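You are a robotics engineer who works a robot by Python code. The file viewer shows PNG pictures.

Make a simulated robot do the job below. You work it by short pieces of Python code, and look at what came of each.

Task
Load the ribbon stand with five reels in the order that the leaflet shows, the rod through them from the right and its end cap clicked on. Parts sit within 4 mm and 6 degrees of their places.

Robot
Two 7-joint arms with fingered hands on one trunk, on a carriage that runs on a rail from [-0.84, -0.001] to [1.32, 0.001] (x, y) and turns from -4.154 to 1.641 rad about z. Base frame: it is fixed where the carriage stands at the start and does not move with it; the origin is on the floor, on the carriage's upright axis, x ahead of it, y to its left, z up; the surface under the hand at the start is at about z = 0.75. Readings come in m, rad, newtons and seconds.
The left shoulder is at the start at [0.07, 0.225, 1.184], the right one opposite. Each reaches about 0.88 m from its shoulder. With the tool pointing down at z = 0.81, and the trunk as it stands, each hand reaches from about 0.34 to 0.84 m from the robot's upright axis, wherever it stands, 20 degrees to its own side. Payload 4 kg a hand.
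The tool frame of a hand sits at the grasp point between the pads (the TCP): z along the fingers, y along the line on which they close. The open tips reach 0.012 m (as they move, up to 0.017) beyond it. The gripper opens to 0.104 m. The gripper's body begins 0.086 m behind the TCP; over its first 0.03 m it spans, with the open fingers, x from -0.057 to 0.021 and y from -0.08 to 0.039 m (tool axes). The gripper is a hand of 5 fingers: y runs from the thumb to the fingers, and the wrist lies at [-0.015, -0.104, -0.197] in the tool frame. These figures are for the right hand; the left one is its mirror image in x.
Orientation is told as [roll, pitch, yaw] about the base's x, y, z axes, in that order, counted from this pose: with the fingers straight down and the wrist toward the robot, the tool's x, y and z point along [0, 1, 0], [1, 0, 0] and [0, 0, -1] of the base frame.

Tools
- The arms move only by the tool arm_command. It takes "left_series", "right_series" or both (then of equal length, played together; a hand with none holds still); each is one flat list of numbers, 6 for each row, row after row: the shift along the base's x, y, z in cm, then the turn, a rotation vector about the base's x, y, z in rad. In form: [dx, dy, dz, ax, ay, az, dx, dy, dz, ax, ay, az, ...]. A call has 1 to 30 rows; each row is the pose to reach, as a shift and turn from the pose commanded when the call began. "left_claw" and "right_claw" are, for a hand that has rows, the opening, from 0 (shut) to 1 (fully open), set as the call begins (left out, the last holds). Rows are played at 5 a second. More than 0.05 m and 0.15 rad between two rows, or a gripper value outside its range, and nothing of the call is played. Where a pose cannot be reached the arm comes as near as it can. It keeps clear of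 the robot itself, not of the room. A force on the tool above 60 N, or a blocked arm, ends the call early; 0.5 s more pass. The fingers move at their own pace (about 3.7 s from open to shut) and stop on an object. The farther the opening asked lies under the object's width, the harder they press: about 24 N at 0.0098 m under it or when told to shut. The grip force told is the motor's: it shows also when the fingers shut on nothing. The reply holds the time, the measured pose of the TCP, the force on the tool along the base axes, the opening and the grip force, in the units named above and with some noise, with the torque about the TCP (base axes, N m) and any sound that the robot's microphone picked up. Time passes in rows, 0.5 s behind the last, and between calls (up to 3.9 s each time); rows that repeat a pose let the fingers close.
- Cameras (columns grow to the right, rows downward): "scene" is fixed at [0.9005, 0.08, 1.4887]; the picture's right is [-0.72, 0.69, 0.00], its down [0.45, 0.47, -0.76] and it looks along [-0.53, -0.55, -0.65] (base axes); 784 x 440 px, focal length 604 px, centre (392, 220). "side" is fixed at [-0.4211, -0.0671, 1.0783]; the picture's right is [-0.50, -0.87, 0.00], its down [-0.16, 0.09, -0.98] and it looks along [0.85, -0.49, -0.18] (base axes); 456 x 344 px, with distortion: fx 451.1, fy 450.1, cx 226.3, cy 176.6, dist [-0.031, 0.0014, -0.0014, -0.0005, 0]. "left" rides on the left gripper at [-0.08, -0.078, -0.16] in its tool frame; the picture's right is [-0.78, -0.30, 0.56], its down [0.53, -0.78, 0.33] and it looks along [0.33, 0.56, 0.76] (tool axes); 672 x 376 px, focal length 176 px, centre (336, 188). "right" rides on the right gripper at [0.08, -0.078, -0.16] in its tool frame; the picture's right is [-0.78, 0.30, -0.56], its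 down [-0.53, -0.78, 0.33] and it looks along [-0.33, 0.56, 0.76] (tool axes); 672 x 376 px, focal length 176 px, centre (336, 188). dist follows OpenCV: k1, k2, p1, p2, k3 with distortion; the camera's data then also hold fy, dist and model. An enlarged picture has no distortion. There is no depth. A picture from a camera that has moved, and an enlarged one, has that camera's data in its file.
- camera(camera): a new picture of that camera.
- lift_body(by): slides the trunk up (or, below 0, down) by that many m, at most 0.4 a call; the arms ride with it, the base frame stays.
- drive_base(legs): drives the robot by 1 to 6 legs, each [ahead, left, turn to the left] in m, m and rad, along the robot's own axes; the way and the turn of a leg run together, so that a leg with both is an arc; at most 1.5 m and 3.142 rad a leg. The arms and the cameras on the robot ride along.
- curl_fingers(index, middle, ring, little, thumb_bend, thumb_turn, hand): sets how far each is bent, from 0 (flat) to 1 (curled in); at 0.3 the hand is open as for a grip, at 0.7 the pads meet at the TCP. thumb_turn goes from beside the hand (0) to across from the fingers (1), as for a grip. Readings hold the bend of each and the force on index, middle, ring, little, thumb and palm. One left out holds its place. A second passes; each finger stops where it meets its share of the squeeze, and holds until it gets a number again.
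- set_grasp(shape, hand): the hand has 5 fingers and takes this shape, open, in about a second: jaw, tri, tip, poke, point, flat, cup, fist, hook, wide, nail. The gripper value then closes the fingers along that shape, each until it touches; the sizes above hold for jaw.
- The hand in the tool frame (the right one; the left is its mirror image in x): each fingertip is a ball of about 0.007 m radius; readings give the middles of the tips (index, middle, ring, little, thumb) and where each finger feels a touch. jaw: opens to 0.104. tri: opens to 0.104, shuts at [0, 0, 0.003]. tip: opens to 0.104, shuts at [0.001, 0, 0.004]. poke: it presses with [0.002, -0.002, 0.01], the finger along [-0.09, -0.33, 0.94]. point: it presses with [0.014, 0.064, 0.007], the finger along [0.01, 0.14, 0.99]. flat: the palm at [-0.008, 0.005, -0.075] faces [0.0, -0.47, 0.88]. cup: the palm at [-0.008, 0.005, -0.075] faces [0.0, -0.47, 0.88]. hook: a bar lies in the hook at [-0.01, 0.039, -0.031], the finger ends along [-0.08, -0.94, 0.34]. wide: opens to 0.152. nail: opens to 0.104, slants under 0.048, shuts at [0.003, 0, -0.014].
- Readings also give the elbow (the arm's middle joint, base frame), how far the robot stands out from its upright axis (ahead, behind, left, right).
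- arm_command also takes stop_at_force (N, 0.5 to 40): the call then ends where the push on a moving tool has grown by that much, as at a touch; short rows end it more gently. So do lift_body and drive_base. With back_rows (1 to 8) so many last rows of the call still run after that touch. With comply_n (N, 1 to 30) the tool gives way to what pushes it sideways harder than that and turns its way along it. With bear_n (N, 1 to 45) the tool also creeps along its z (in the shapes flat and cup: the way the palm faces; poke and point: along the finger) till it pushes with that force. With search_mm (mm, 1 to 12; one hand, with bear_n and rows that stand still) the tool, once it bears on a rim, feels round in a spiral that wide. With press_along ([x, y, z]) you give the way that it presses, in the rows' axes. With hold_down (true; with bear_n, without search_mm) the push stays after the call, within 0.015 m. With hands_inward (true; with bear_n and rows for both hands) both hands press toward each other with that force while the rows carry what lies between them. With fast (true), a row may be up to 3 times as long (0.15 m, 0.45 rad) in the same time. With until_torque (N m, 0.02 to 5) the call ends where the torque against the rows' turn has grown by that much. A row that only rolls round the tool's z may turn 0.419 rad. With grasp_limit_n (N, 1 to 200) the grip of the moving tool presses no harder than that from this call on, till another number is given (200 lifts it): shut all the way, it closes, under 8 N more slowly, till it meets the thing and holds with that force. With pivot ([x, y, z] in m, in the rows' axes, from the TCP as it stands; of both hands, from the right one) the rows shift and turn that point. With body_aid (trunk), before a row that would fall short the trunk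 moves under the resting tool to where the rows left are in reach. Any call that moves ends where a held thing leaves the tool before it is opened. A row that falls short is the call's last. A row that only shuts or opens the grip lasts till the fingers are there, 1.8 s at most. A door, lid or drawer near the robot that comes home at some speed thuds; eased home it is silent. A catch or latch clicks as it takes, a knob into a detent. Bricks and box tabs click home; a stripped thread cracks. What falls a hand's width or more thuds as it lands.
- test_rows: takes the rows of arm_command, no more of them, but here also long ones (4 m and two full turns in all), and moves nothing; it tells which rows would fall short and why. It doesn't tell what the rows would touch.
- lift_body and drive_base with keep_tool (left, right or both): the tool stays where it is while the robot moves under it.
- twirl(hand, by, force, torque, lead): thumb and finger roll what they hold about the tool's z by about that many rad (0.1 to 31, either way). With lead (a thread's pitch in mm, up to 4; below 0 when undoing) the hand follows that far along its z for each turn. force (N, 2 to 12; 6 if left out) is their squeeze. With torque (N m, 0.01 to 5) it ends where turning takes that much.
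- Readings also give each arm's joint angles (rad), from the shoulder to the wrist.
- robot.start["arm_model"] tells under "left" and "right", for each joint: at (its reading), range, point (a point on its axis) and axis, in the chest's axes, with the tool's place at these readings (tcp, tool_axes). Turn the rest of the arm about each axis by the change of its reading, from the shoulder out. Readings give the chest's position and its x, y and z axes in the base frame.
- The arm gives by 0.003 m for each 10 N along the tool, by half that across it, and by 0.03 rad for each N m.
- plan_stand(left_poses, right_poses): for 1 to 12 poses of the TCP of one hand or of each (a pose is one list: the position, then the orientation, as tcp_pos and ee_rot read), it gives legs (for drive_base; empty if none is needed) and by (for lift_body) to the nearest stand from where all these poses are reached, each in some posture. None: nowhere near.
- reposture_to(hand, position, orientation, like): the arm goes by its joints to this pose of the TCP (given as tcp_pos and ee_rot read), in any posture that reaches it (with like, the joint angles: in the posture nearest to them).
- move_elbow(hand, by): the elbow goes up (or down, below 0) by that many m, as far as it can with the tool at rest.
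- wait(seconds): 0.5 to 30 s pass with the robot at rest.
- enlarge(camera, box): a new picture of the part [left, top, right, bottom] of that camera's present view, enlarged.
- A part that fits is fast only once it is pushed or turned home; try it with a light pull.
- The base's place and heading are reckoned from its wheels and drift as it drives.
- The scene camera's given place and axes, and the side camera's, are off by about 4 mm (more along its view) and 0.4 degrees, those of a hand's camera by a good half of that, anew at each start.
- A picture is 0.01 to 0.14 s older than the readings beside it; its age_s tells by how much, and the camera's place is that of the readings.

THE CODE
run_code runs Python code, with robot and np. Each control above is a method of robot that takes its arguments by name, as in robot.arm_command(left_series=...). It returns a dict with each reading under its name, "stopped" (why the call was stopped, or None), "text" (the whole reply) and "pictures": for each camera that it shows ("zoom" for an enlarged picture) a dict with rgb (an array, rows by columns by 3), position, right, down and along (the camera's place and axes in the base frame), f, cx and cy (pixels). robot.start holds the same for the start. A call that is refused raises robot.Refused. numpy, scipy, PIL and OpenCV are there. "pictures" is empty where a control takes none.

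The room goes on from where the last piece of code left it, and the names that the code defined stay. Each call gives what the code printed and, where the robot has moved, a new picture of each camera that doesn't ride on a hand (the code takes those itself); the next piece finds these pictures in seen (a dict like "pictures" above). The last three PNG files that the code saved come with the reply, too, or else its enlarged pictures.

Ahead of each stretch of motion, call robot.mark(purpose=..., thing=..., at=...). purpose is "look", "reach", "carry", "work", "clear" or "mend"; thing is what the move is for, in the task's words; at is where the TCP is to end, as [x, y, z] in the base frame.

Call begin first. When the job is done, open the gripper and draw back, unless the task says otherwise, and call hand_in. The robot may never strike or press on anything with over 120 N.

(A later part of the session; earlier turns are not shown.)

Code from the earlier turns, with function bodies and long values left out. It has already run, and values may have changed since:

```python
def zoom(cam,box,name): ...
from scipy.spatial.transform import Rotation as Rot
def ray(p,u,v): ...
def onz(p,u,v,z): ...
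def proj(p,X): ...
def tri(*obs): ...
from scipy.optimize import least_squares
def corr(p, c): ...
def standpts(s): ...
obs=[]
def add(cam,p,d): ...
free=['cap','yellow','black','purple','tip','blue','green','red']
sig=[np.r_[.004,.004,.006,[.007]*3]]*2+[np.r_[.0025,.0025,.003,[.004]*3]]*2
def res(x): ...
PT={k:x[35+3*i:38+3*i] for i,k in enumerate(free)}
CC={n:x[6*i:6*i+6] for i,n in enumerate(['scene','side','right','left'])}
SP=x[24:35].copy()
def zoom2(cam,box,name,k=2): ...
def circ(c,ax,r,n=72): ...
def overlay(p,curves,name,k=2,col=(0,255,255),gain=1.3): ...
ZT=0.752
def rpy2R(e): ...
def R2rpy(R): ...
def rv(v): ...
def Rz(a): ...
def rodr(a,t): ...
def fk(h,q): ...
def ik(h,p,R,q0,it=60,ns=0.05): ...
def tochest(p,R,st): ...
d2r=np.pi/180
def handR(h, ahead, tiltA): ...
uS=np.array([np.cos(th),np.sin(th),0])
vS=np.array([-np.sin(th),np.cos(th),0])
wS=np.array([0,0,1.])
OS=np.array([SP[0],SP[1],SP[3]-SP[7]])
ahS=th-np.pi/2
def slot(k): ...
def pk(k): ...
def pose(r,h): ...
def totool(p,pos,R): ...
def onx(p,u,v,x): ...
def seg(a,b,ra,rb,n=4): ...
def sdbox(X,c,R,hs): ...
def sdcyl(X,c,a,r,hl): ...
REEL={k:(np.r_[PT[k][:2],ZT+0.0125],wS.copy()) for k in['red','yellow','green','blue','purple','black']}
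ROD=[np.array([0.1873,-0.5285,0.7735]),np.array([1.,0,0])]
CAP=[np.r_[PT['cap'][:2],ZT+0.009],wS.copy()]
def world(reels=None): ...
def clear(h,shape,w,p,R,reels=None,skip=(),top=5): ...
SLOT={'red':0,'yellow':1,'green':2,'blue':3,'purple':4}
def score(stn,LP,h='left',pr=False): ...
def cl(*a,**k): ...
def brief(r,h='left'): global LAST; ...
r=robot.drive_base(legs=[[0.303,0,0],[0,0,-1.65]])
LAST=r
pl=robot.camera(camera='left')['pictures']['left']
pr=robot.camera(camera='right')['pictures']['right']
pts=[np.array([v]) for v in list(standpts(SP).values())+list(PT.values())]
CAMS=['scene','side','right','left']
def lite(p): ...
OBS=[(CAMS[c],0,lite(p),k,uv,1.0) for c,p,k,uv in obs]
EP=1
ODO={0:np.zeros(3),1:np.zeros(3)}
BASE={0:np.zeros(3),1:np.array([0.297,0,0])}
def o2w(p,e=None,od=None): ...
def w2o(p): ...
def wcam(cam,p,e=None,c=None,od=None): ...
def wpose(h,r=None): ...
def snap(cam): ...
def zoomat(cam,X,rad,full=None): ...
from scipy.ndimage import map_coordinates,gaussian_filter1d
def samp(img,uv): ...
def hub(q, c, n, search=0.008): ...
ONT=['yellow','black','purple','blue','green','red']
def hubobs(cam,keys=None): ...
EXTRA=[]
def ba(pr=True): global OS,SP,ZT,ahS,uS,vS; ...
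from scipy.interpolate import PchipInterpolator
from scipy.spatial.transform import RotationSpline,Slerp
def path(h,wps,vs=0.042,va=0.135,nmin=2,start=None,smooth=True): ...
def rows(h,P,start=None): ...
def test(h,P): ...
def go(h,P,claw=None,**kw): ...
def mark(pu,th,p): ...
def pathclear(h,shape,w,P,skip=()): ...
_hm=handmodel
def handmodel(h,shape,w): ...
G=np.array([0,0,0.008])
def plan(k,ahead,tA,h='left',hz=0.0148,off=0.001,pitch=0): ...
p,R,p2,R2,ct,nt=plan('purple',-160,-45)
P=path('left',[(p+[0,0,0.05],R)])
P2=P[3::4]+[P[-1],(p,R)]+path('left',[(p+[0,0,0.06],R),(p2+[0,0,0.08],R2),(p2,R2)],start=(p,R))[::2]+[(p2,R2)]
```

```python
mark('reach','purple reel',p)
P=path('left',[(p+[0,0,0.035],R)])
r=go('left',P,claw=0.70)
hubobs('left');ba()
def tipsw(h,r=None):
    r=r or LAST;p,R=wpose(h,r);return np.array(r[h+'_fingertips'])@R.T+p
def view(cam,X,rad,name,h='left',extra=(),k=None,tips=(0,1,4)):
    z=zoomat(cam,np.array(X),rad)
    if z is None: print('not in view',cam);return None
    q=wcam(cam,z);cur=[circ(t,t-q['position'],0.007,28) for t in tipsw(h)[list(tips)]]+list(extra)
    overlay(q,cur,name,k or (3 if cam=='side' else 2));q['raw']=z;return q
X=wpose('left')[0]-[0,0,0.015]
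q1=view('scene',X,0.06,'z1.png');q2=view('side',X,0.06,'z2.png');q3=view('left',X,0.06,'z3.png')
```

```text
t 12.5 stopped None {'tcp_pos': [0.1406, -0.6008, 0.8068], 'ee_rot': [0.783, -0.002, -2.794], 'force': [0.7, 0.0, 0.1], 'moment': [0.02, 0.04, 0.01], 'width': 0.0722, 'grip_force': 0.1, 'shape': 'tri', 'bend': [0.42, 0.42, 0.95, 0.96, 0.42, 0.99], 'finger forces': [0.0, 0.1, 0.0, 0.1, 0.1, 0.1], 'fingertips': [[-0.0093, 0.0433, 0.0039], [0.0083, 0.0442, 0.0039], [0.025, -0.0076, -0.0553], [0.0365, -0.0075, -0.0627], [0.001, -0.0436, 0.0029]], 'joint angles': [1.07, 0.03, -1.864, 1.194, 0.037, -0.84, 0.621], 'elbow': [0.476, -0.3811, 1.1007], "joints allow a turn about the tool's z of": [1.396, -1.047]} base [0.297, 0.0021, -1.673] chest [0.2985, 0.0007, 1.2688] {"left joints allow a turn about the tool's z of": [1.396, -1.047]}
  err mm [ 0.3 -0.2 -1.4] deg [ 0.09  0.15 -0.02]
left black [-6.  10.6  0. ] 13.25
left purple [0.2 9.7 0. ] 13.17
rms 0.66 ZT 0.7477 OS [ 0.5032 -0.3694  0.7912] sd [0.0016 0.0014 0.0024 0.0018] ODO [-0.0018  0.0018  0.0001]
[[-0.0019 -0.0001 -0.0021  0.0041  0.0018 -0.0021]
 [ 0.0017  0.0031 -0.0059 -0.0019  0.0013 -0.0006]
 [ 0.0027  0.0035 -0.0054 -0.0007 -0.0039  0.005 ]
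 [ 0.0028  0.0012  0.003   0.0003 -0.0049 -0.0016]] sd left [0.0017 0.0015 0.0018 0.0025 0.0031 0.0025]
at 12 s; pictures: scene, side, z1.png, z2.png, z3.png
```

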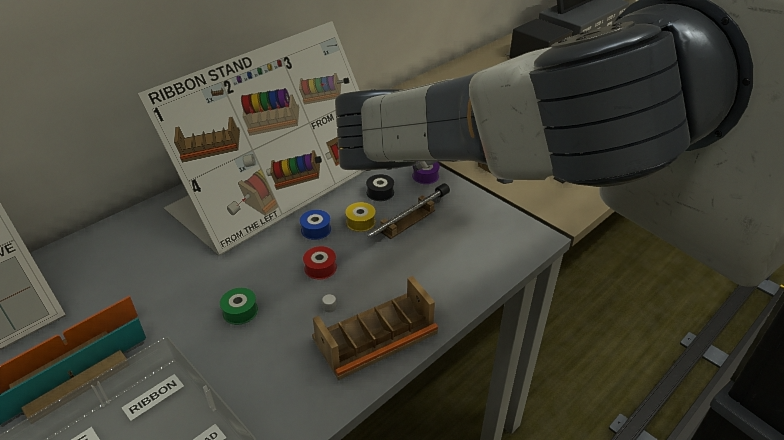

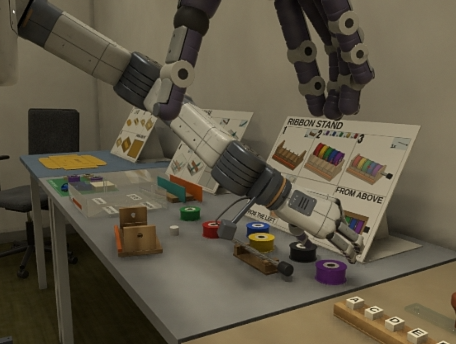

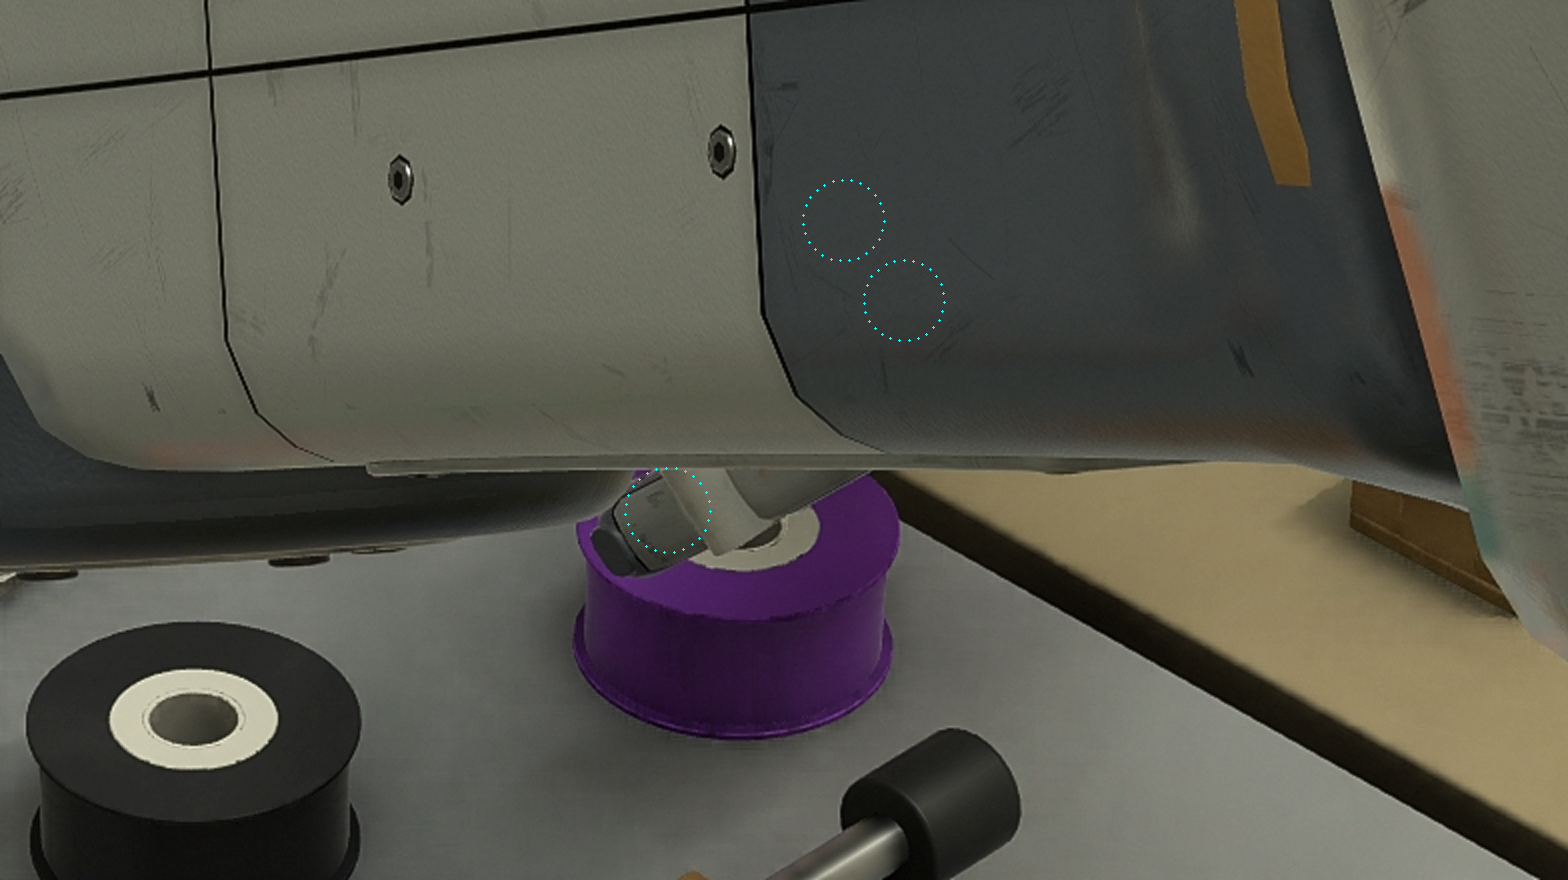

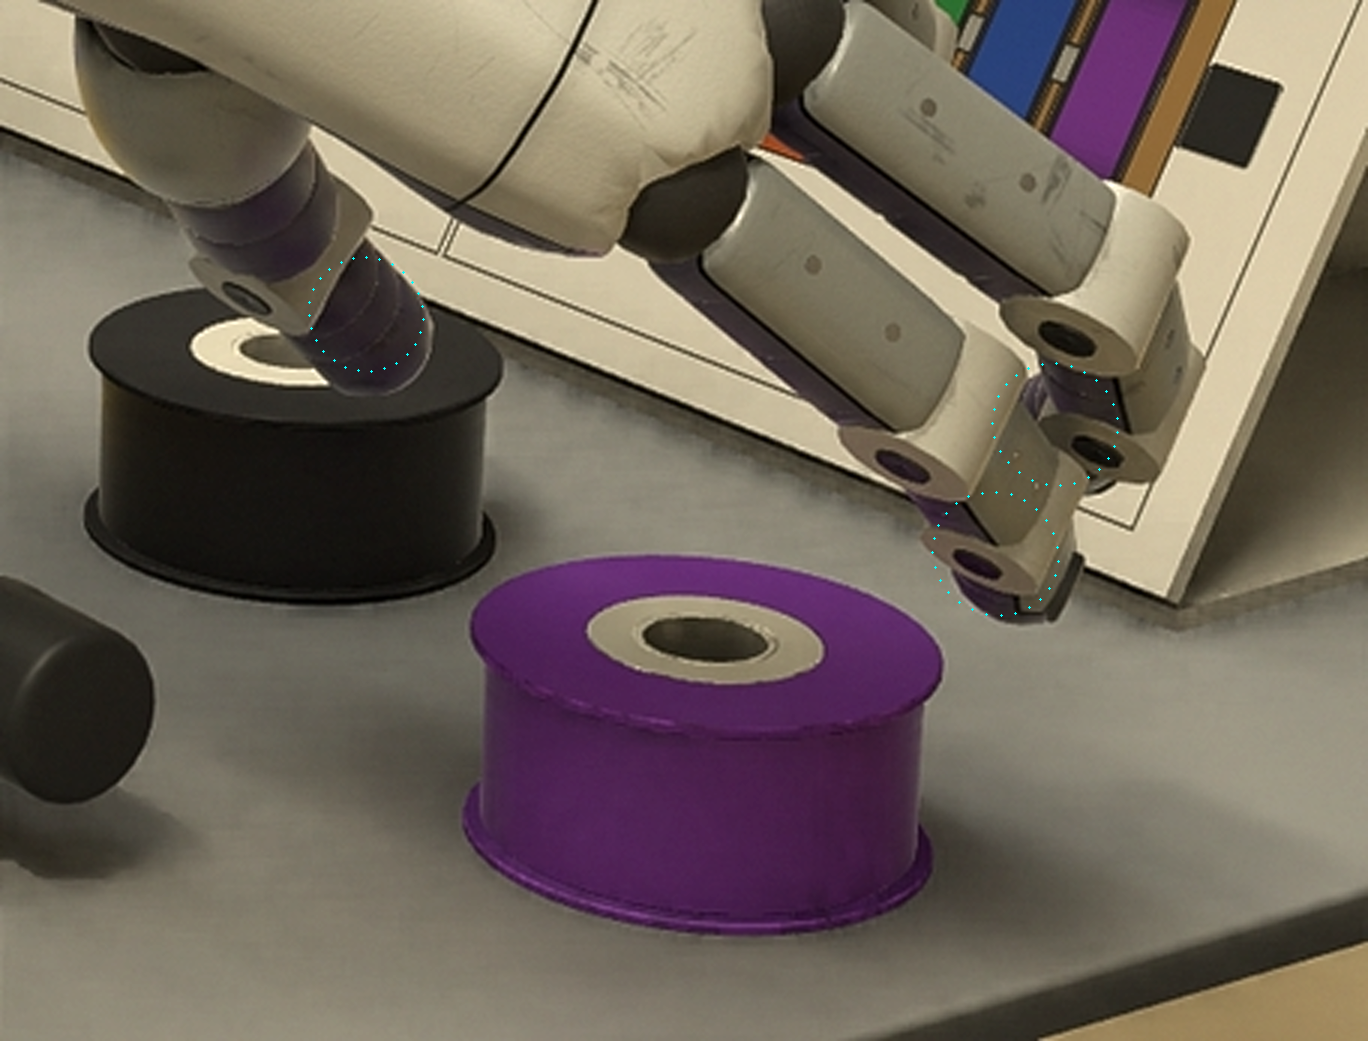

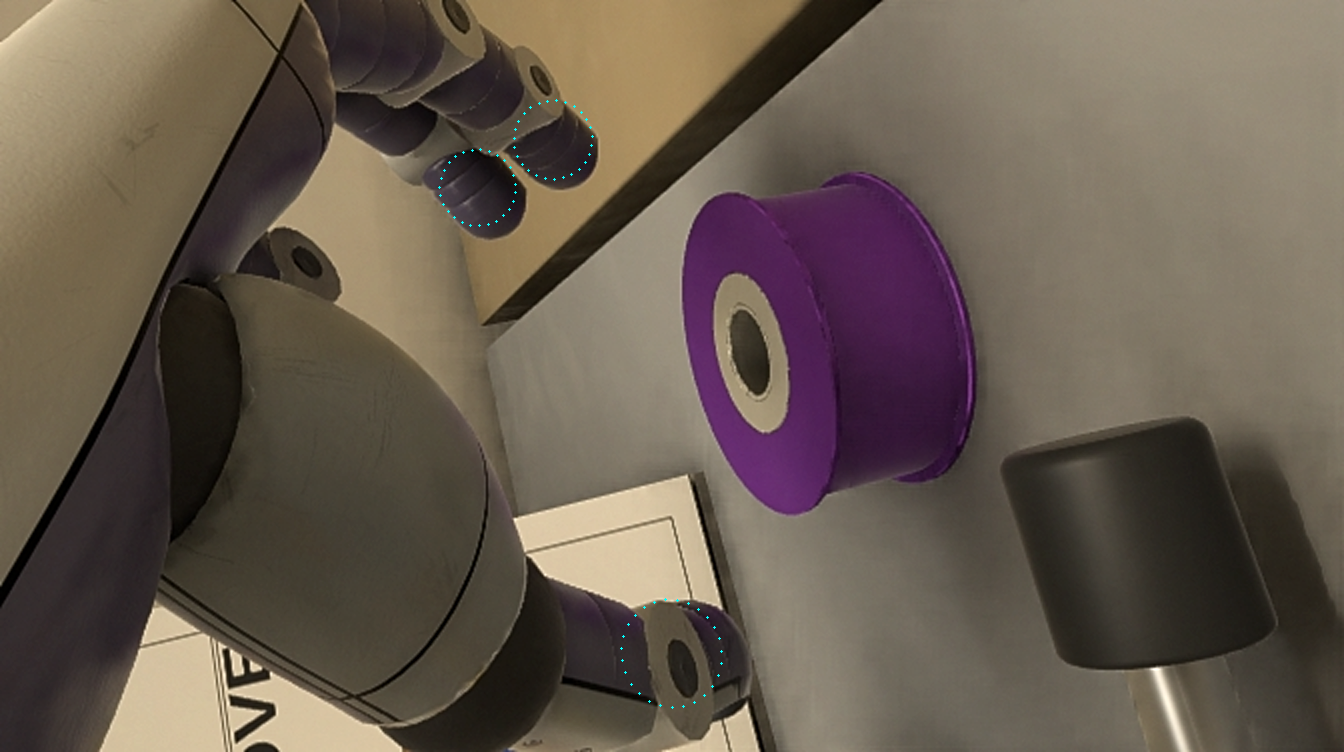

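```python
TOBS=[]
def addtip(cam,q,h,i,uv,k,sg=0.0007):
    p,R=pose(LAST,h);X=R@np.array(LAST[h+'_fingertips'][i])+p;d=o2w(X)-q['position']
    TOBS.append((cam,EP,lite(q['raw']),X,np.array(uv)/k,sg*q['f']/(d@q['along'])))
addtip('left',q3,'left',0,(562,152),2);addtip('left',q3,'left',1,(488,202),2);addtip('left',q3,'left',4,(698,655),2,0.001)
addtip('side',q2,'left',4,(375,336),3,0.001);addtip('side',q2,'left',0,(1012,562),3);addtip('scene',q1,'left',4,(640,533),2,0.0012)
def tres(x,P,od):
    r=[]
    for cam,e,p,X,uv,sg in TOBS:
        c=CAMS.index(cam);q=wcam(cam,p,e,x[6*c:6*c+6],od[e]);r+=list((proj(q,o2w(X,e,od[e]))[0]-uv)/sg)
    return r+[(x[34]-0.031)/0.0001,(P['yellow'][2]-0.775)/0.003]
EXTRA[:]=[tres]
ba()
n=len(OBS);hubobs('left',['purple','black']);del OBS[n:]
cur=[circ(PT['purple'],wS,0.0275),circ(PT['purple'],wS,0.014,30),circ(PT['purple']-[0,0,0.025],wS,0.0275)]
q2=view('side',X,0.06,'z2.png',extra=cur);q3=view('left',X,0.06,'z3.png',extra=cur);q4=view('right',X,0.06,'z1.png',extra=cur)
```

```text
rms 0.73 ZT 0.7505 OS [ 0.5007 -0.3706  0.7939] sd [0.001  0.0008 0.0024 0.0006] ODO [-0.0058 -0.001   0.0041]
[[-0.0019 -0.0028 -0.0009  0.005   0.003  -0.0006]
 [ 0.0022  0.001  -0.0078 -0.0016  0.003  -0.0006]
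 [ 0.0043  0.0048 -0.0084 -0.0019 -0.004   0.0062]
 [-0.0004 -0.0008  0.0014 -0.0019  0.0025  0.0029]] sd left [0.0006 0.0007 0.001  0.0021 0.0021 0.002 ]
left purple [0.2 0.7 0. ] 13.83
left black [-0.6  0.3  0. ] 13.95
at 12 s; pictures: z2.png, z3.png, z1.png
```

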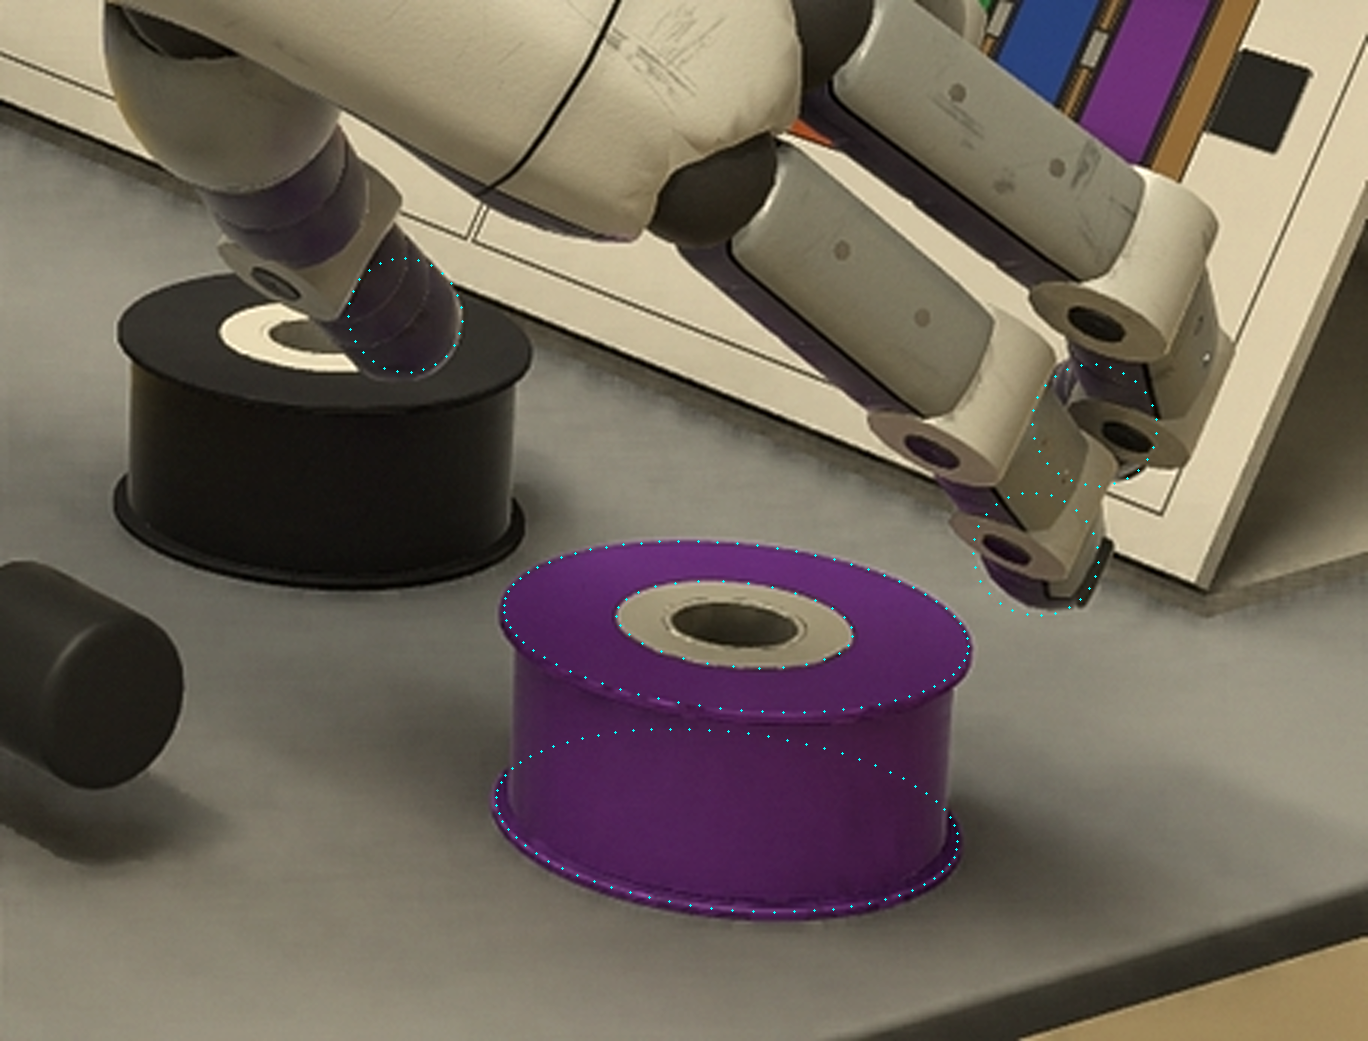

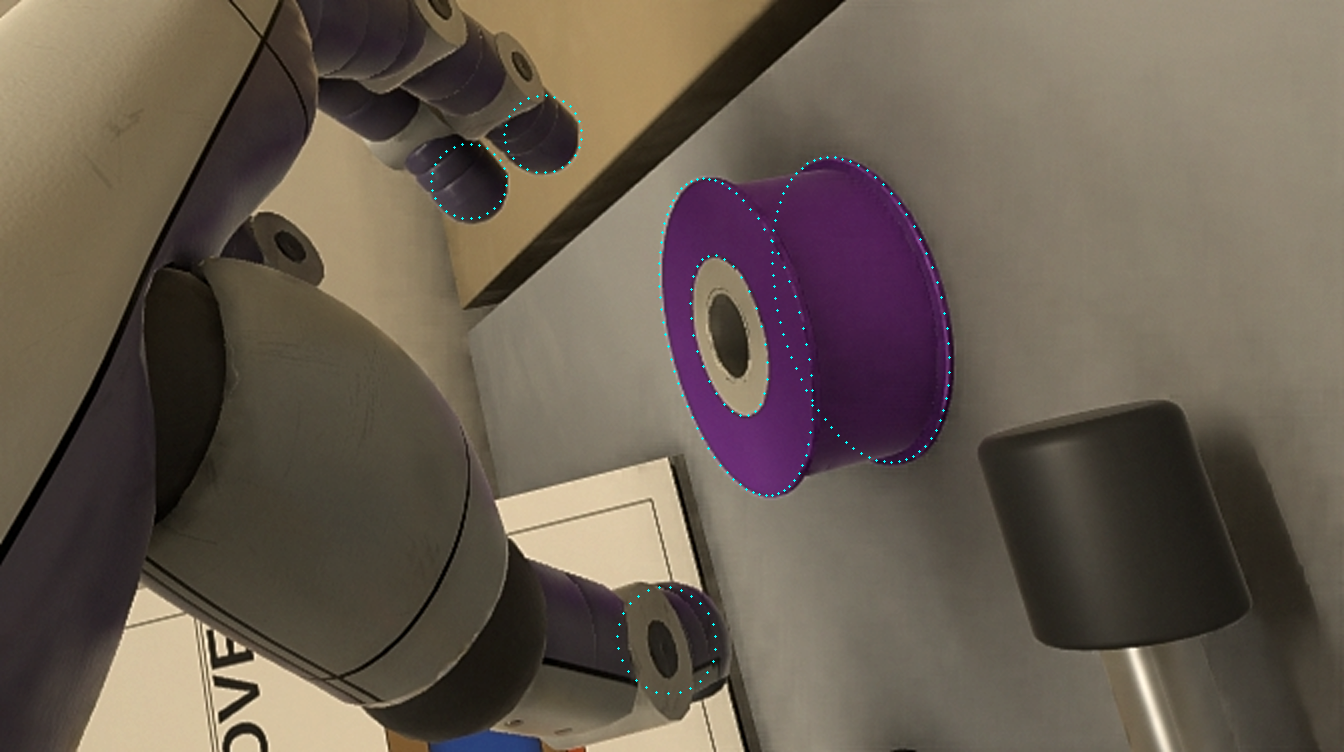

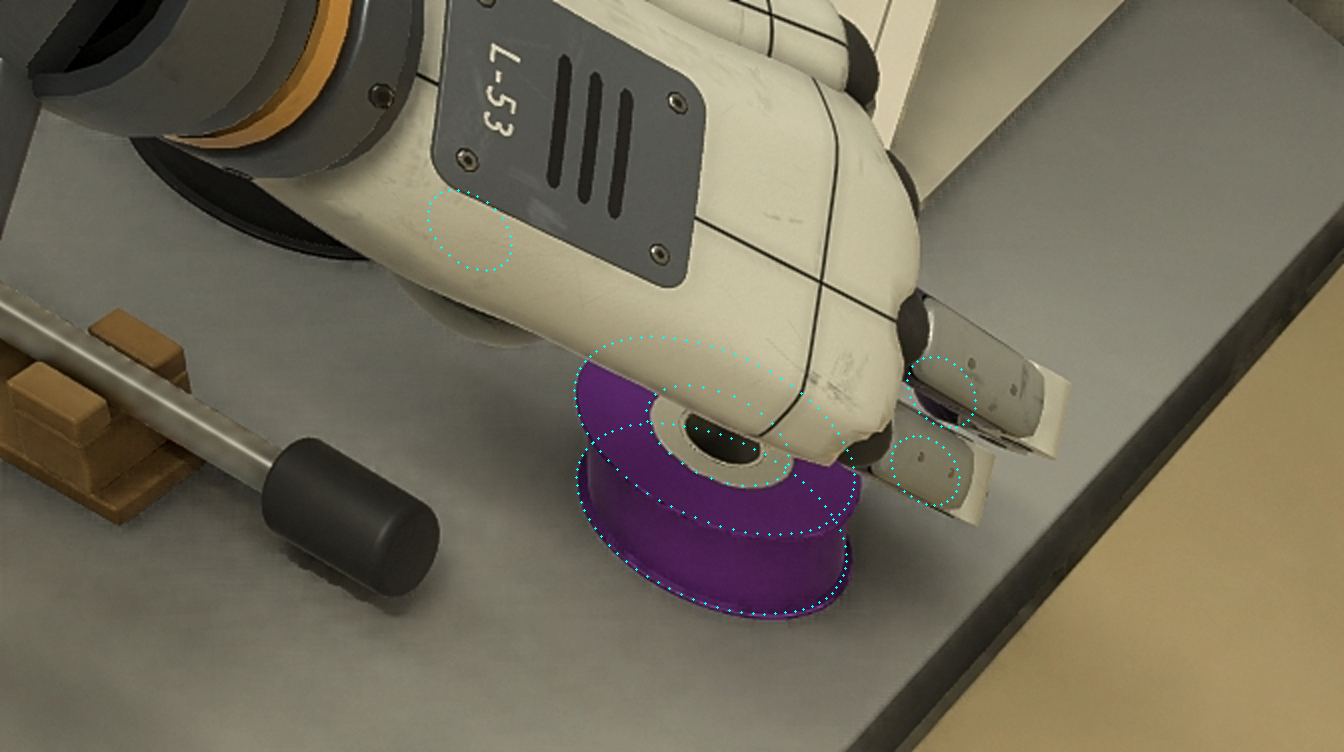

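```python
G=np.array([0,0,0.004])
ROD[0]=PT['tip']+np.array([-0.186,-0.0003,-0.0003]);CAP[0]=np.r_[PT['cap'][:2],ZT+0.009]
p,R,p2,R2,ct,nt=plan('purple',-160,-45,hz=0.0147,off=0.0005)
mark('reach','purple reel',p)
r=go('left',path('left',[(p,R)],vs=0.012))
def hold(h,n): return [0.0]*(6*n)
r=robot.arm_command(left_series=hold('left',1),left_claw=0.3,grasp_limit_n=12);brief(r)
X=wpose('left')[0]
q2=view('side',X,0.05,'z2.png',extra=cur);q3=view('left',X,0.05,'z3.png',extra=cur)
print(tipsw('left')-REEL['purple'][0])
```

```text
t 13.7 stopped None {'tcp_pos': [0.1404, -0.6036, 0.7691], 'ee_rot': [0.783, 0.0, -2.792], 'force': [0.3, -0.1, 0.9], 'moment': [-0.01, -0.03, 0.01], 'width': 0.0722, 'grip_force': 0.1, 'shape': 'tri', 'bend': [0.42, 0.42, 0.95, 0.96, 0.42, 0.99], 'finger forces': [0.0, 0.0, 0.0, 0.1, 0.0, 0.0], 'fingertips': [[-0.0093, 0.0433, 0.0039], [0.0083, 0.0442, 0.0039], [0.025, -0.0076, -0.0553], [0.0365, -0.0075, -0.0627], [0.001, -0.0436, 0.0029]], 'joint angles': [0.995, -0.016, -1.864, 1.044, -0.042, -0.757, 0.658], 'elbow': [0.4615, -0.3681, 1.0786], "joints allow a turn about the tool's z of": [0.698, -0.873]} base [0.297, 0.0021, -1.673] chest [0.2983, 0.0007, 1.2688] {"left joints allow a turn about the tool's z of": [0.698, -0.873]}
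  err mm [ 0.5 -0.4  1.1] deg [0.13 0.05 0.26]
t 15.1 stopped None {'tcp_pos': [0.1401, -0.6035, 0.7696], 'ee_rot': [0.783, -0.002, -2.792], 'force': [0.4, -0.2, 0.7], 'mean force': [0.28, -0.29, 0.36], 'moment': [0.03, 0.05, 0.02], 'width': 0.0479, 'grip_force': 11.7, 'shape': 'tri', 'bend': [0.51, 0.52, 0.99, 1.0, 0.51, 1.0], 'finger forces': [6.4, 5.9, 0.1, 0.0, 11.7, 0.0], 'fingertips': [[-0.0084, 0.0311, 0.0042], [0.0087, 0.0306, 0.0036], [0.0251, -0.007, -0.0615], [0.0353, -0.0077, -0.0671], [0.0005, -0.0343, 0.0024]], 'touch': [[-0.0081, 0.0268, 0.0055], [0.0086, 0.0268, 0.0039], None, None, [0.0002, -0.0291, 0.0049]], 'joint angles': [0.995, -0.016, -1.862, 1.045, -0.042, -0.756, 0.658], 'elbow': [0.4602, -0.3715, 1.0806], "joints allow a turn about the tool's z of": [0.698, -0.873]} base [0.297, 0.0021, -1.673] chest [0.2983, 0.0008, 1.2688] {'left_mean force': [0.28, -0.29, 0.36], 'left_touch': [[-0.0081, 0.0268, 0.0055], [0.0086, 0.0268, 0.0039], None, None, [0.0002, -0.0291, 0.0049]], 'right_mean force': [-0.06, 0.13, -0.18], "left joints allow a turn about the tool's z of": [0.698, -0.873]}
[[-0.0312 -0.0051 -0.0022]
 [-0.0267 -0.0159  0.0103]
 [-0.0031  0.0293  0.0679]
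 [-0.0013  0.0265  0.0791]
 [ 0.0319  0.0128  0.0052]]
at 15 s; pictures: scene, side, z2.png, z3.png
```

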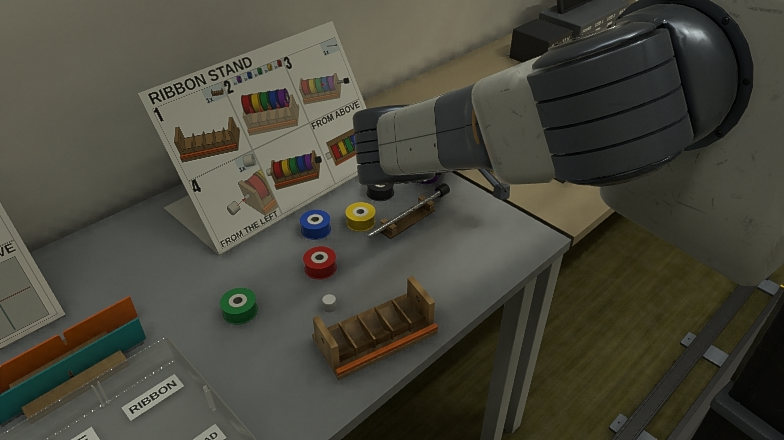

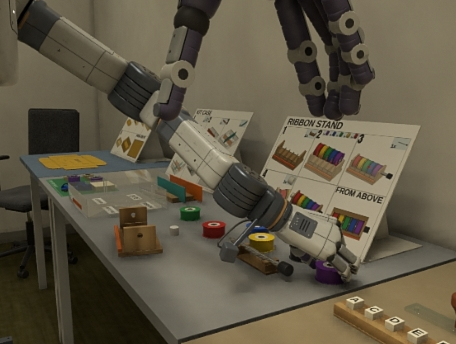

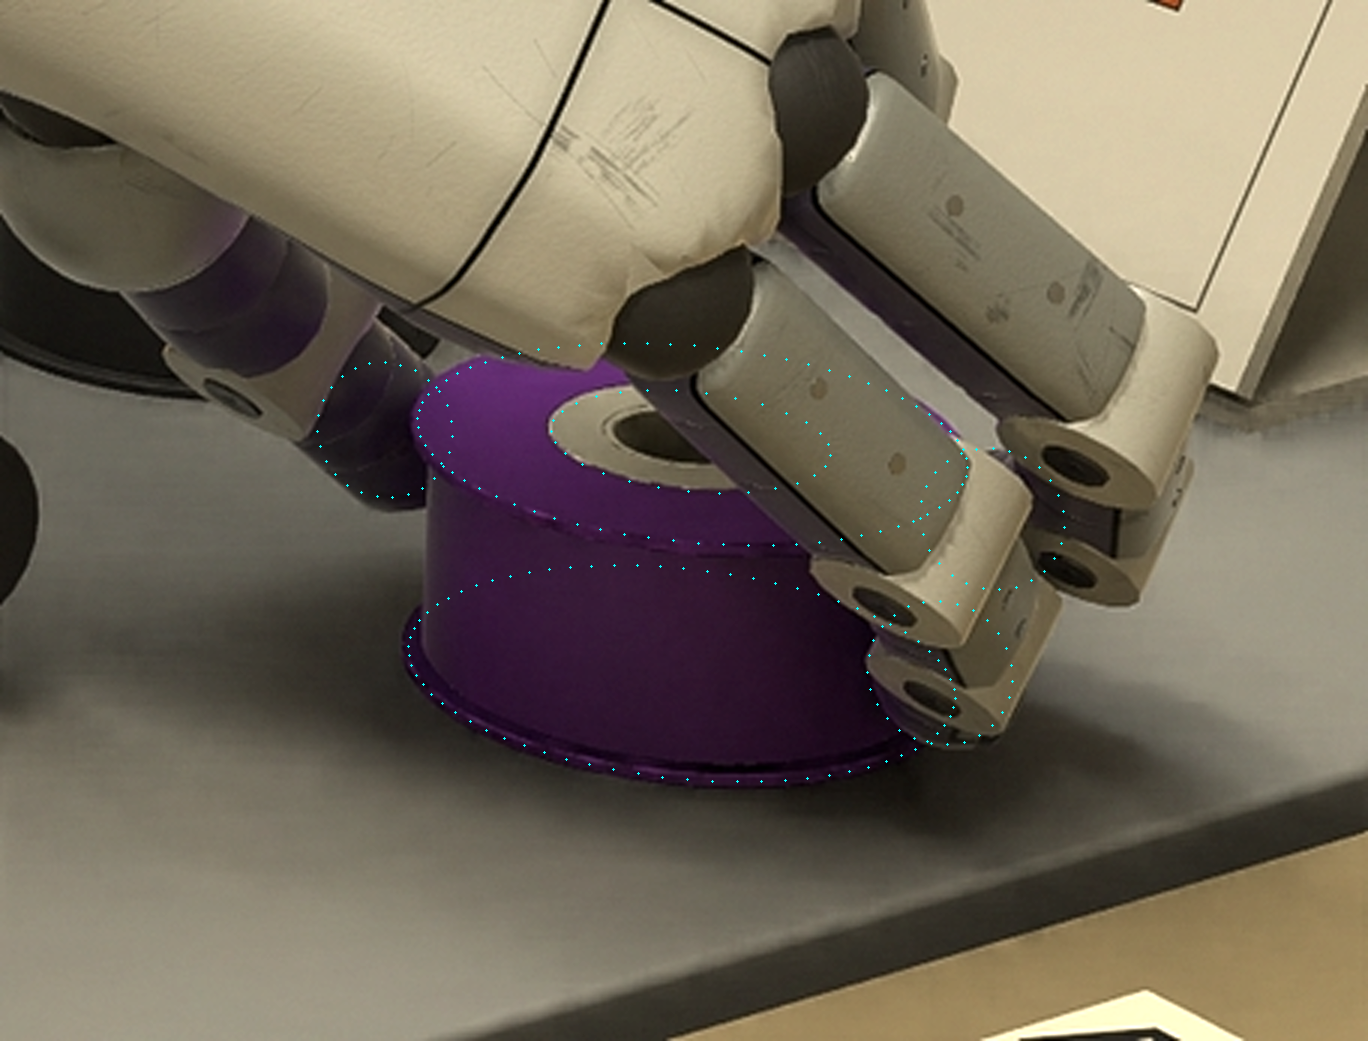

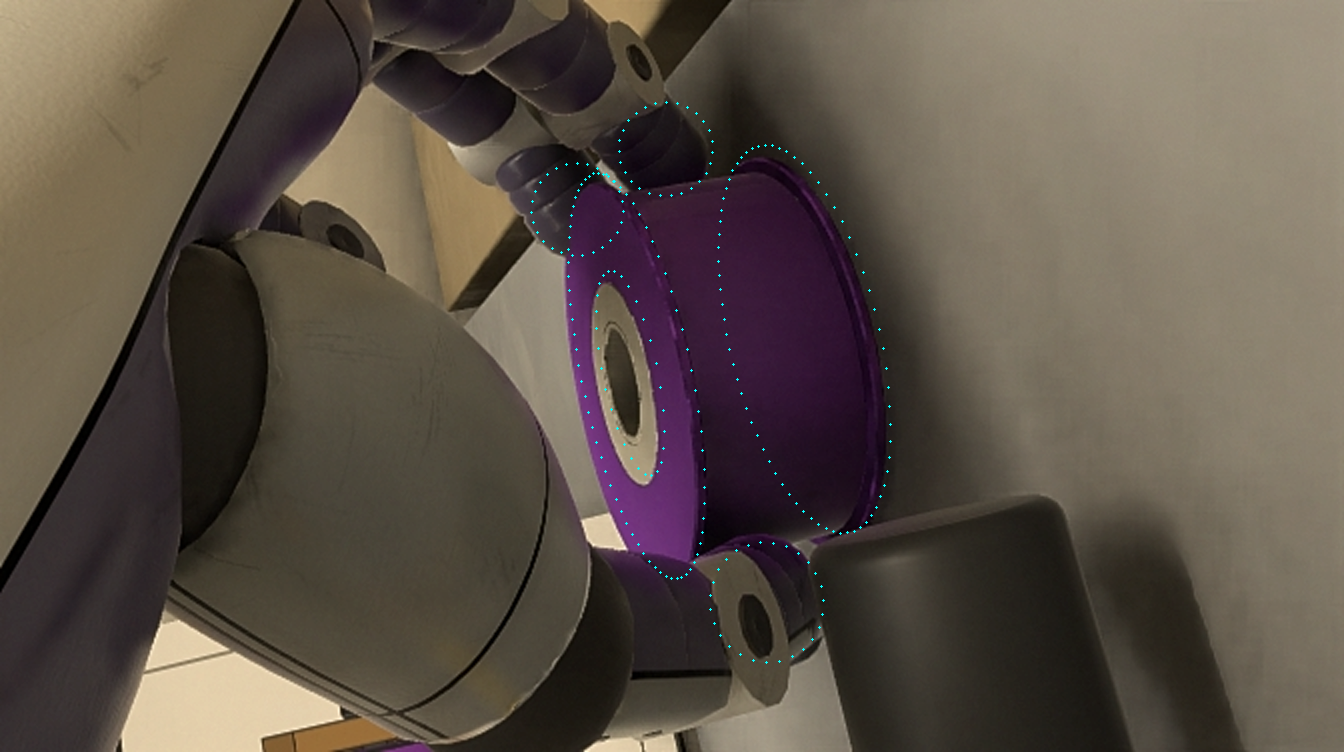

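```python
def inhand(k,h='left',dy=-0.0012):
    p,R=wpose(h);return R.T@(REEL[k][0]-p)+[0,dy,0],R.T@wS
def align(a,b):
    a=a/np.linalg.norm(a);b=b/np.linalg.norm(b);c=np.cross(a,b);s=np.linalg.norm(c)
    return np.eye(3) if s<1e-9 else rv(c/s*np.arctan2(s,a@b))
def placepose(c,ct,nt,Rn):
    n=Rn@nt;R=align(n,uS*np.sign(n@uS))@Rn;return c-R@ct,R
ct,nt=inhand('purple');ONT.remove('purple');print(ct,nt)
pp,Rp=placepose(slot(4)+0.001*uS,ct,nt,R2);p0,Ra=wpose('left')
Rm=Slerp([0,1],Rot.from_matrix([Ra,Rp]))
P=path('left',[(p0+[0.003,0.003,0.05],Ra),((p0+pp)/2+[0,0,0.095],Rm(0.55).as_matrix()),(pp+[0,0,0.05],Rp)])
del REEL['purple']
print(len(P),pathclear('left','tri',0.052,P))
def heldclear(P,ct,nt,r=0.0275,hl=0.0125,skip=()):
    Xt=np.r_[circ(ct+hl*nt,nt,r,30),circ(ct-hl*nt,nt,r,30)];out=[]
    for k,f in world().items():
        if k in skip: continue
        d=[f(Xt@R.T+p).min() for p,R in P];out.append((float(round(min(d)*1000,1)),k,int(np.argmin(d))))
    return sorted(out)[:4]
print(heldclear(P,ct,nt));t=test('left',P)
if 'every row is in reach' in t['text']:
    mark('carry','purple reel',pp);r=go('left',P)
    p,R=wpose('left');c=p+R@ct;n=R@nt
    def reelcur(c,n): return [circ(c+s*n,n,rr,m) for s in(-.0125,.0125) for rr,m in((.0275,60),(.014,24))]
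    def standcur(): return [np.array([v]) for v in standpts(SP).values()]
    cur=reelcur(c,n)+standcur();X=c-[0,0,0.02]
    q1=view('scene',X,0.06,'z1.png',extra=cur);q2=view('side',X,0.06,'z2.png',extra=cur);q3=view('left',X,0.06,'z3.png',extra=cur)
```

```text
[-0.0025 -0.0011  0.0068] [ 0.7054  0.002  -0.7088]
16 [(16.0, 'table', 'idxtip', 0), (23.4, 'wallR', 'midtip', 15), (29.4, 'rod', 'thumb', 0), (44.4, 'div', 'midtip', 15), (45.6, 'black', 'thtip', 0)]
[(5.5, 'wallR', 15), (16.1, 'table', 0), (33.1, 'div', 15), (41.5, 'rod', 0)]
16 rows: every row is in reach
left fingertips at the last pose, as now bent (base frame): [[0.436, -0.387, 0.85], [0.448, -0.39, 0.838], [0.513, -0.367, 0.873], [0.524, -0.369, 0.869], [0.458, -0.325, 0.845]]
t 18.3 stopped stopped in row 13 (left hand): the held thing left the tool; the commanded pose is now the measured one {'tcp_pos': [0.3821, -0.4131, 0.871], 'ee_rot': [-0.502, -0.126, -1.981], 'force': [1.4, -0.4, 0.5], 'moment': [-0.03, 0.0, 0.04], 'width': 0.0298, 'grip_force': 0.0, 'shape': 'tri', 'bend': [0.58, 0.58, 0.96, 0.97, 0.59, 1.0], 'finger forces': [0.0, 0.0, 0.0, 0.0, 0.0, 0.0], 'fingertips': [[-0.0088, 0.0215, 0.0037], [0.0088, 0.0227, 0.0038], [0.025, -0.0069, -0.0569], [0.0359, -0.0078, -0.0628], [0.0, -0.0231, 0.0031]], 'joint angles': [0.646, 1.136, -1.408, 2.147, 0.258, -0.41, 1.391], 'elbow': [0.8049, -0.2235, 1.1409], "joints allow a turn about the tool's z of": [5.411, -2.269]} base [0.2969, 0.0021, -1.673] chest [0.2983, -0.0, 1.2675] {"left joints allow a turn about the tool's z of": [5.411, -2.269], 'heard': 'thud', 'stopped in row 13 (left hand)': 'the held thing left the tool; the commanded pose is now the measured one'}
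  err mm [-69.6 -54.9  24.1] deg [-11.99 -13.25  -8.51]
at 18 s; pictures: scene, side, z1.png, z2.png, z3.png
```

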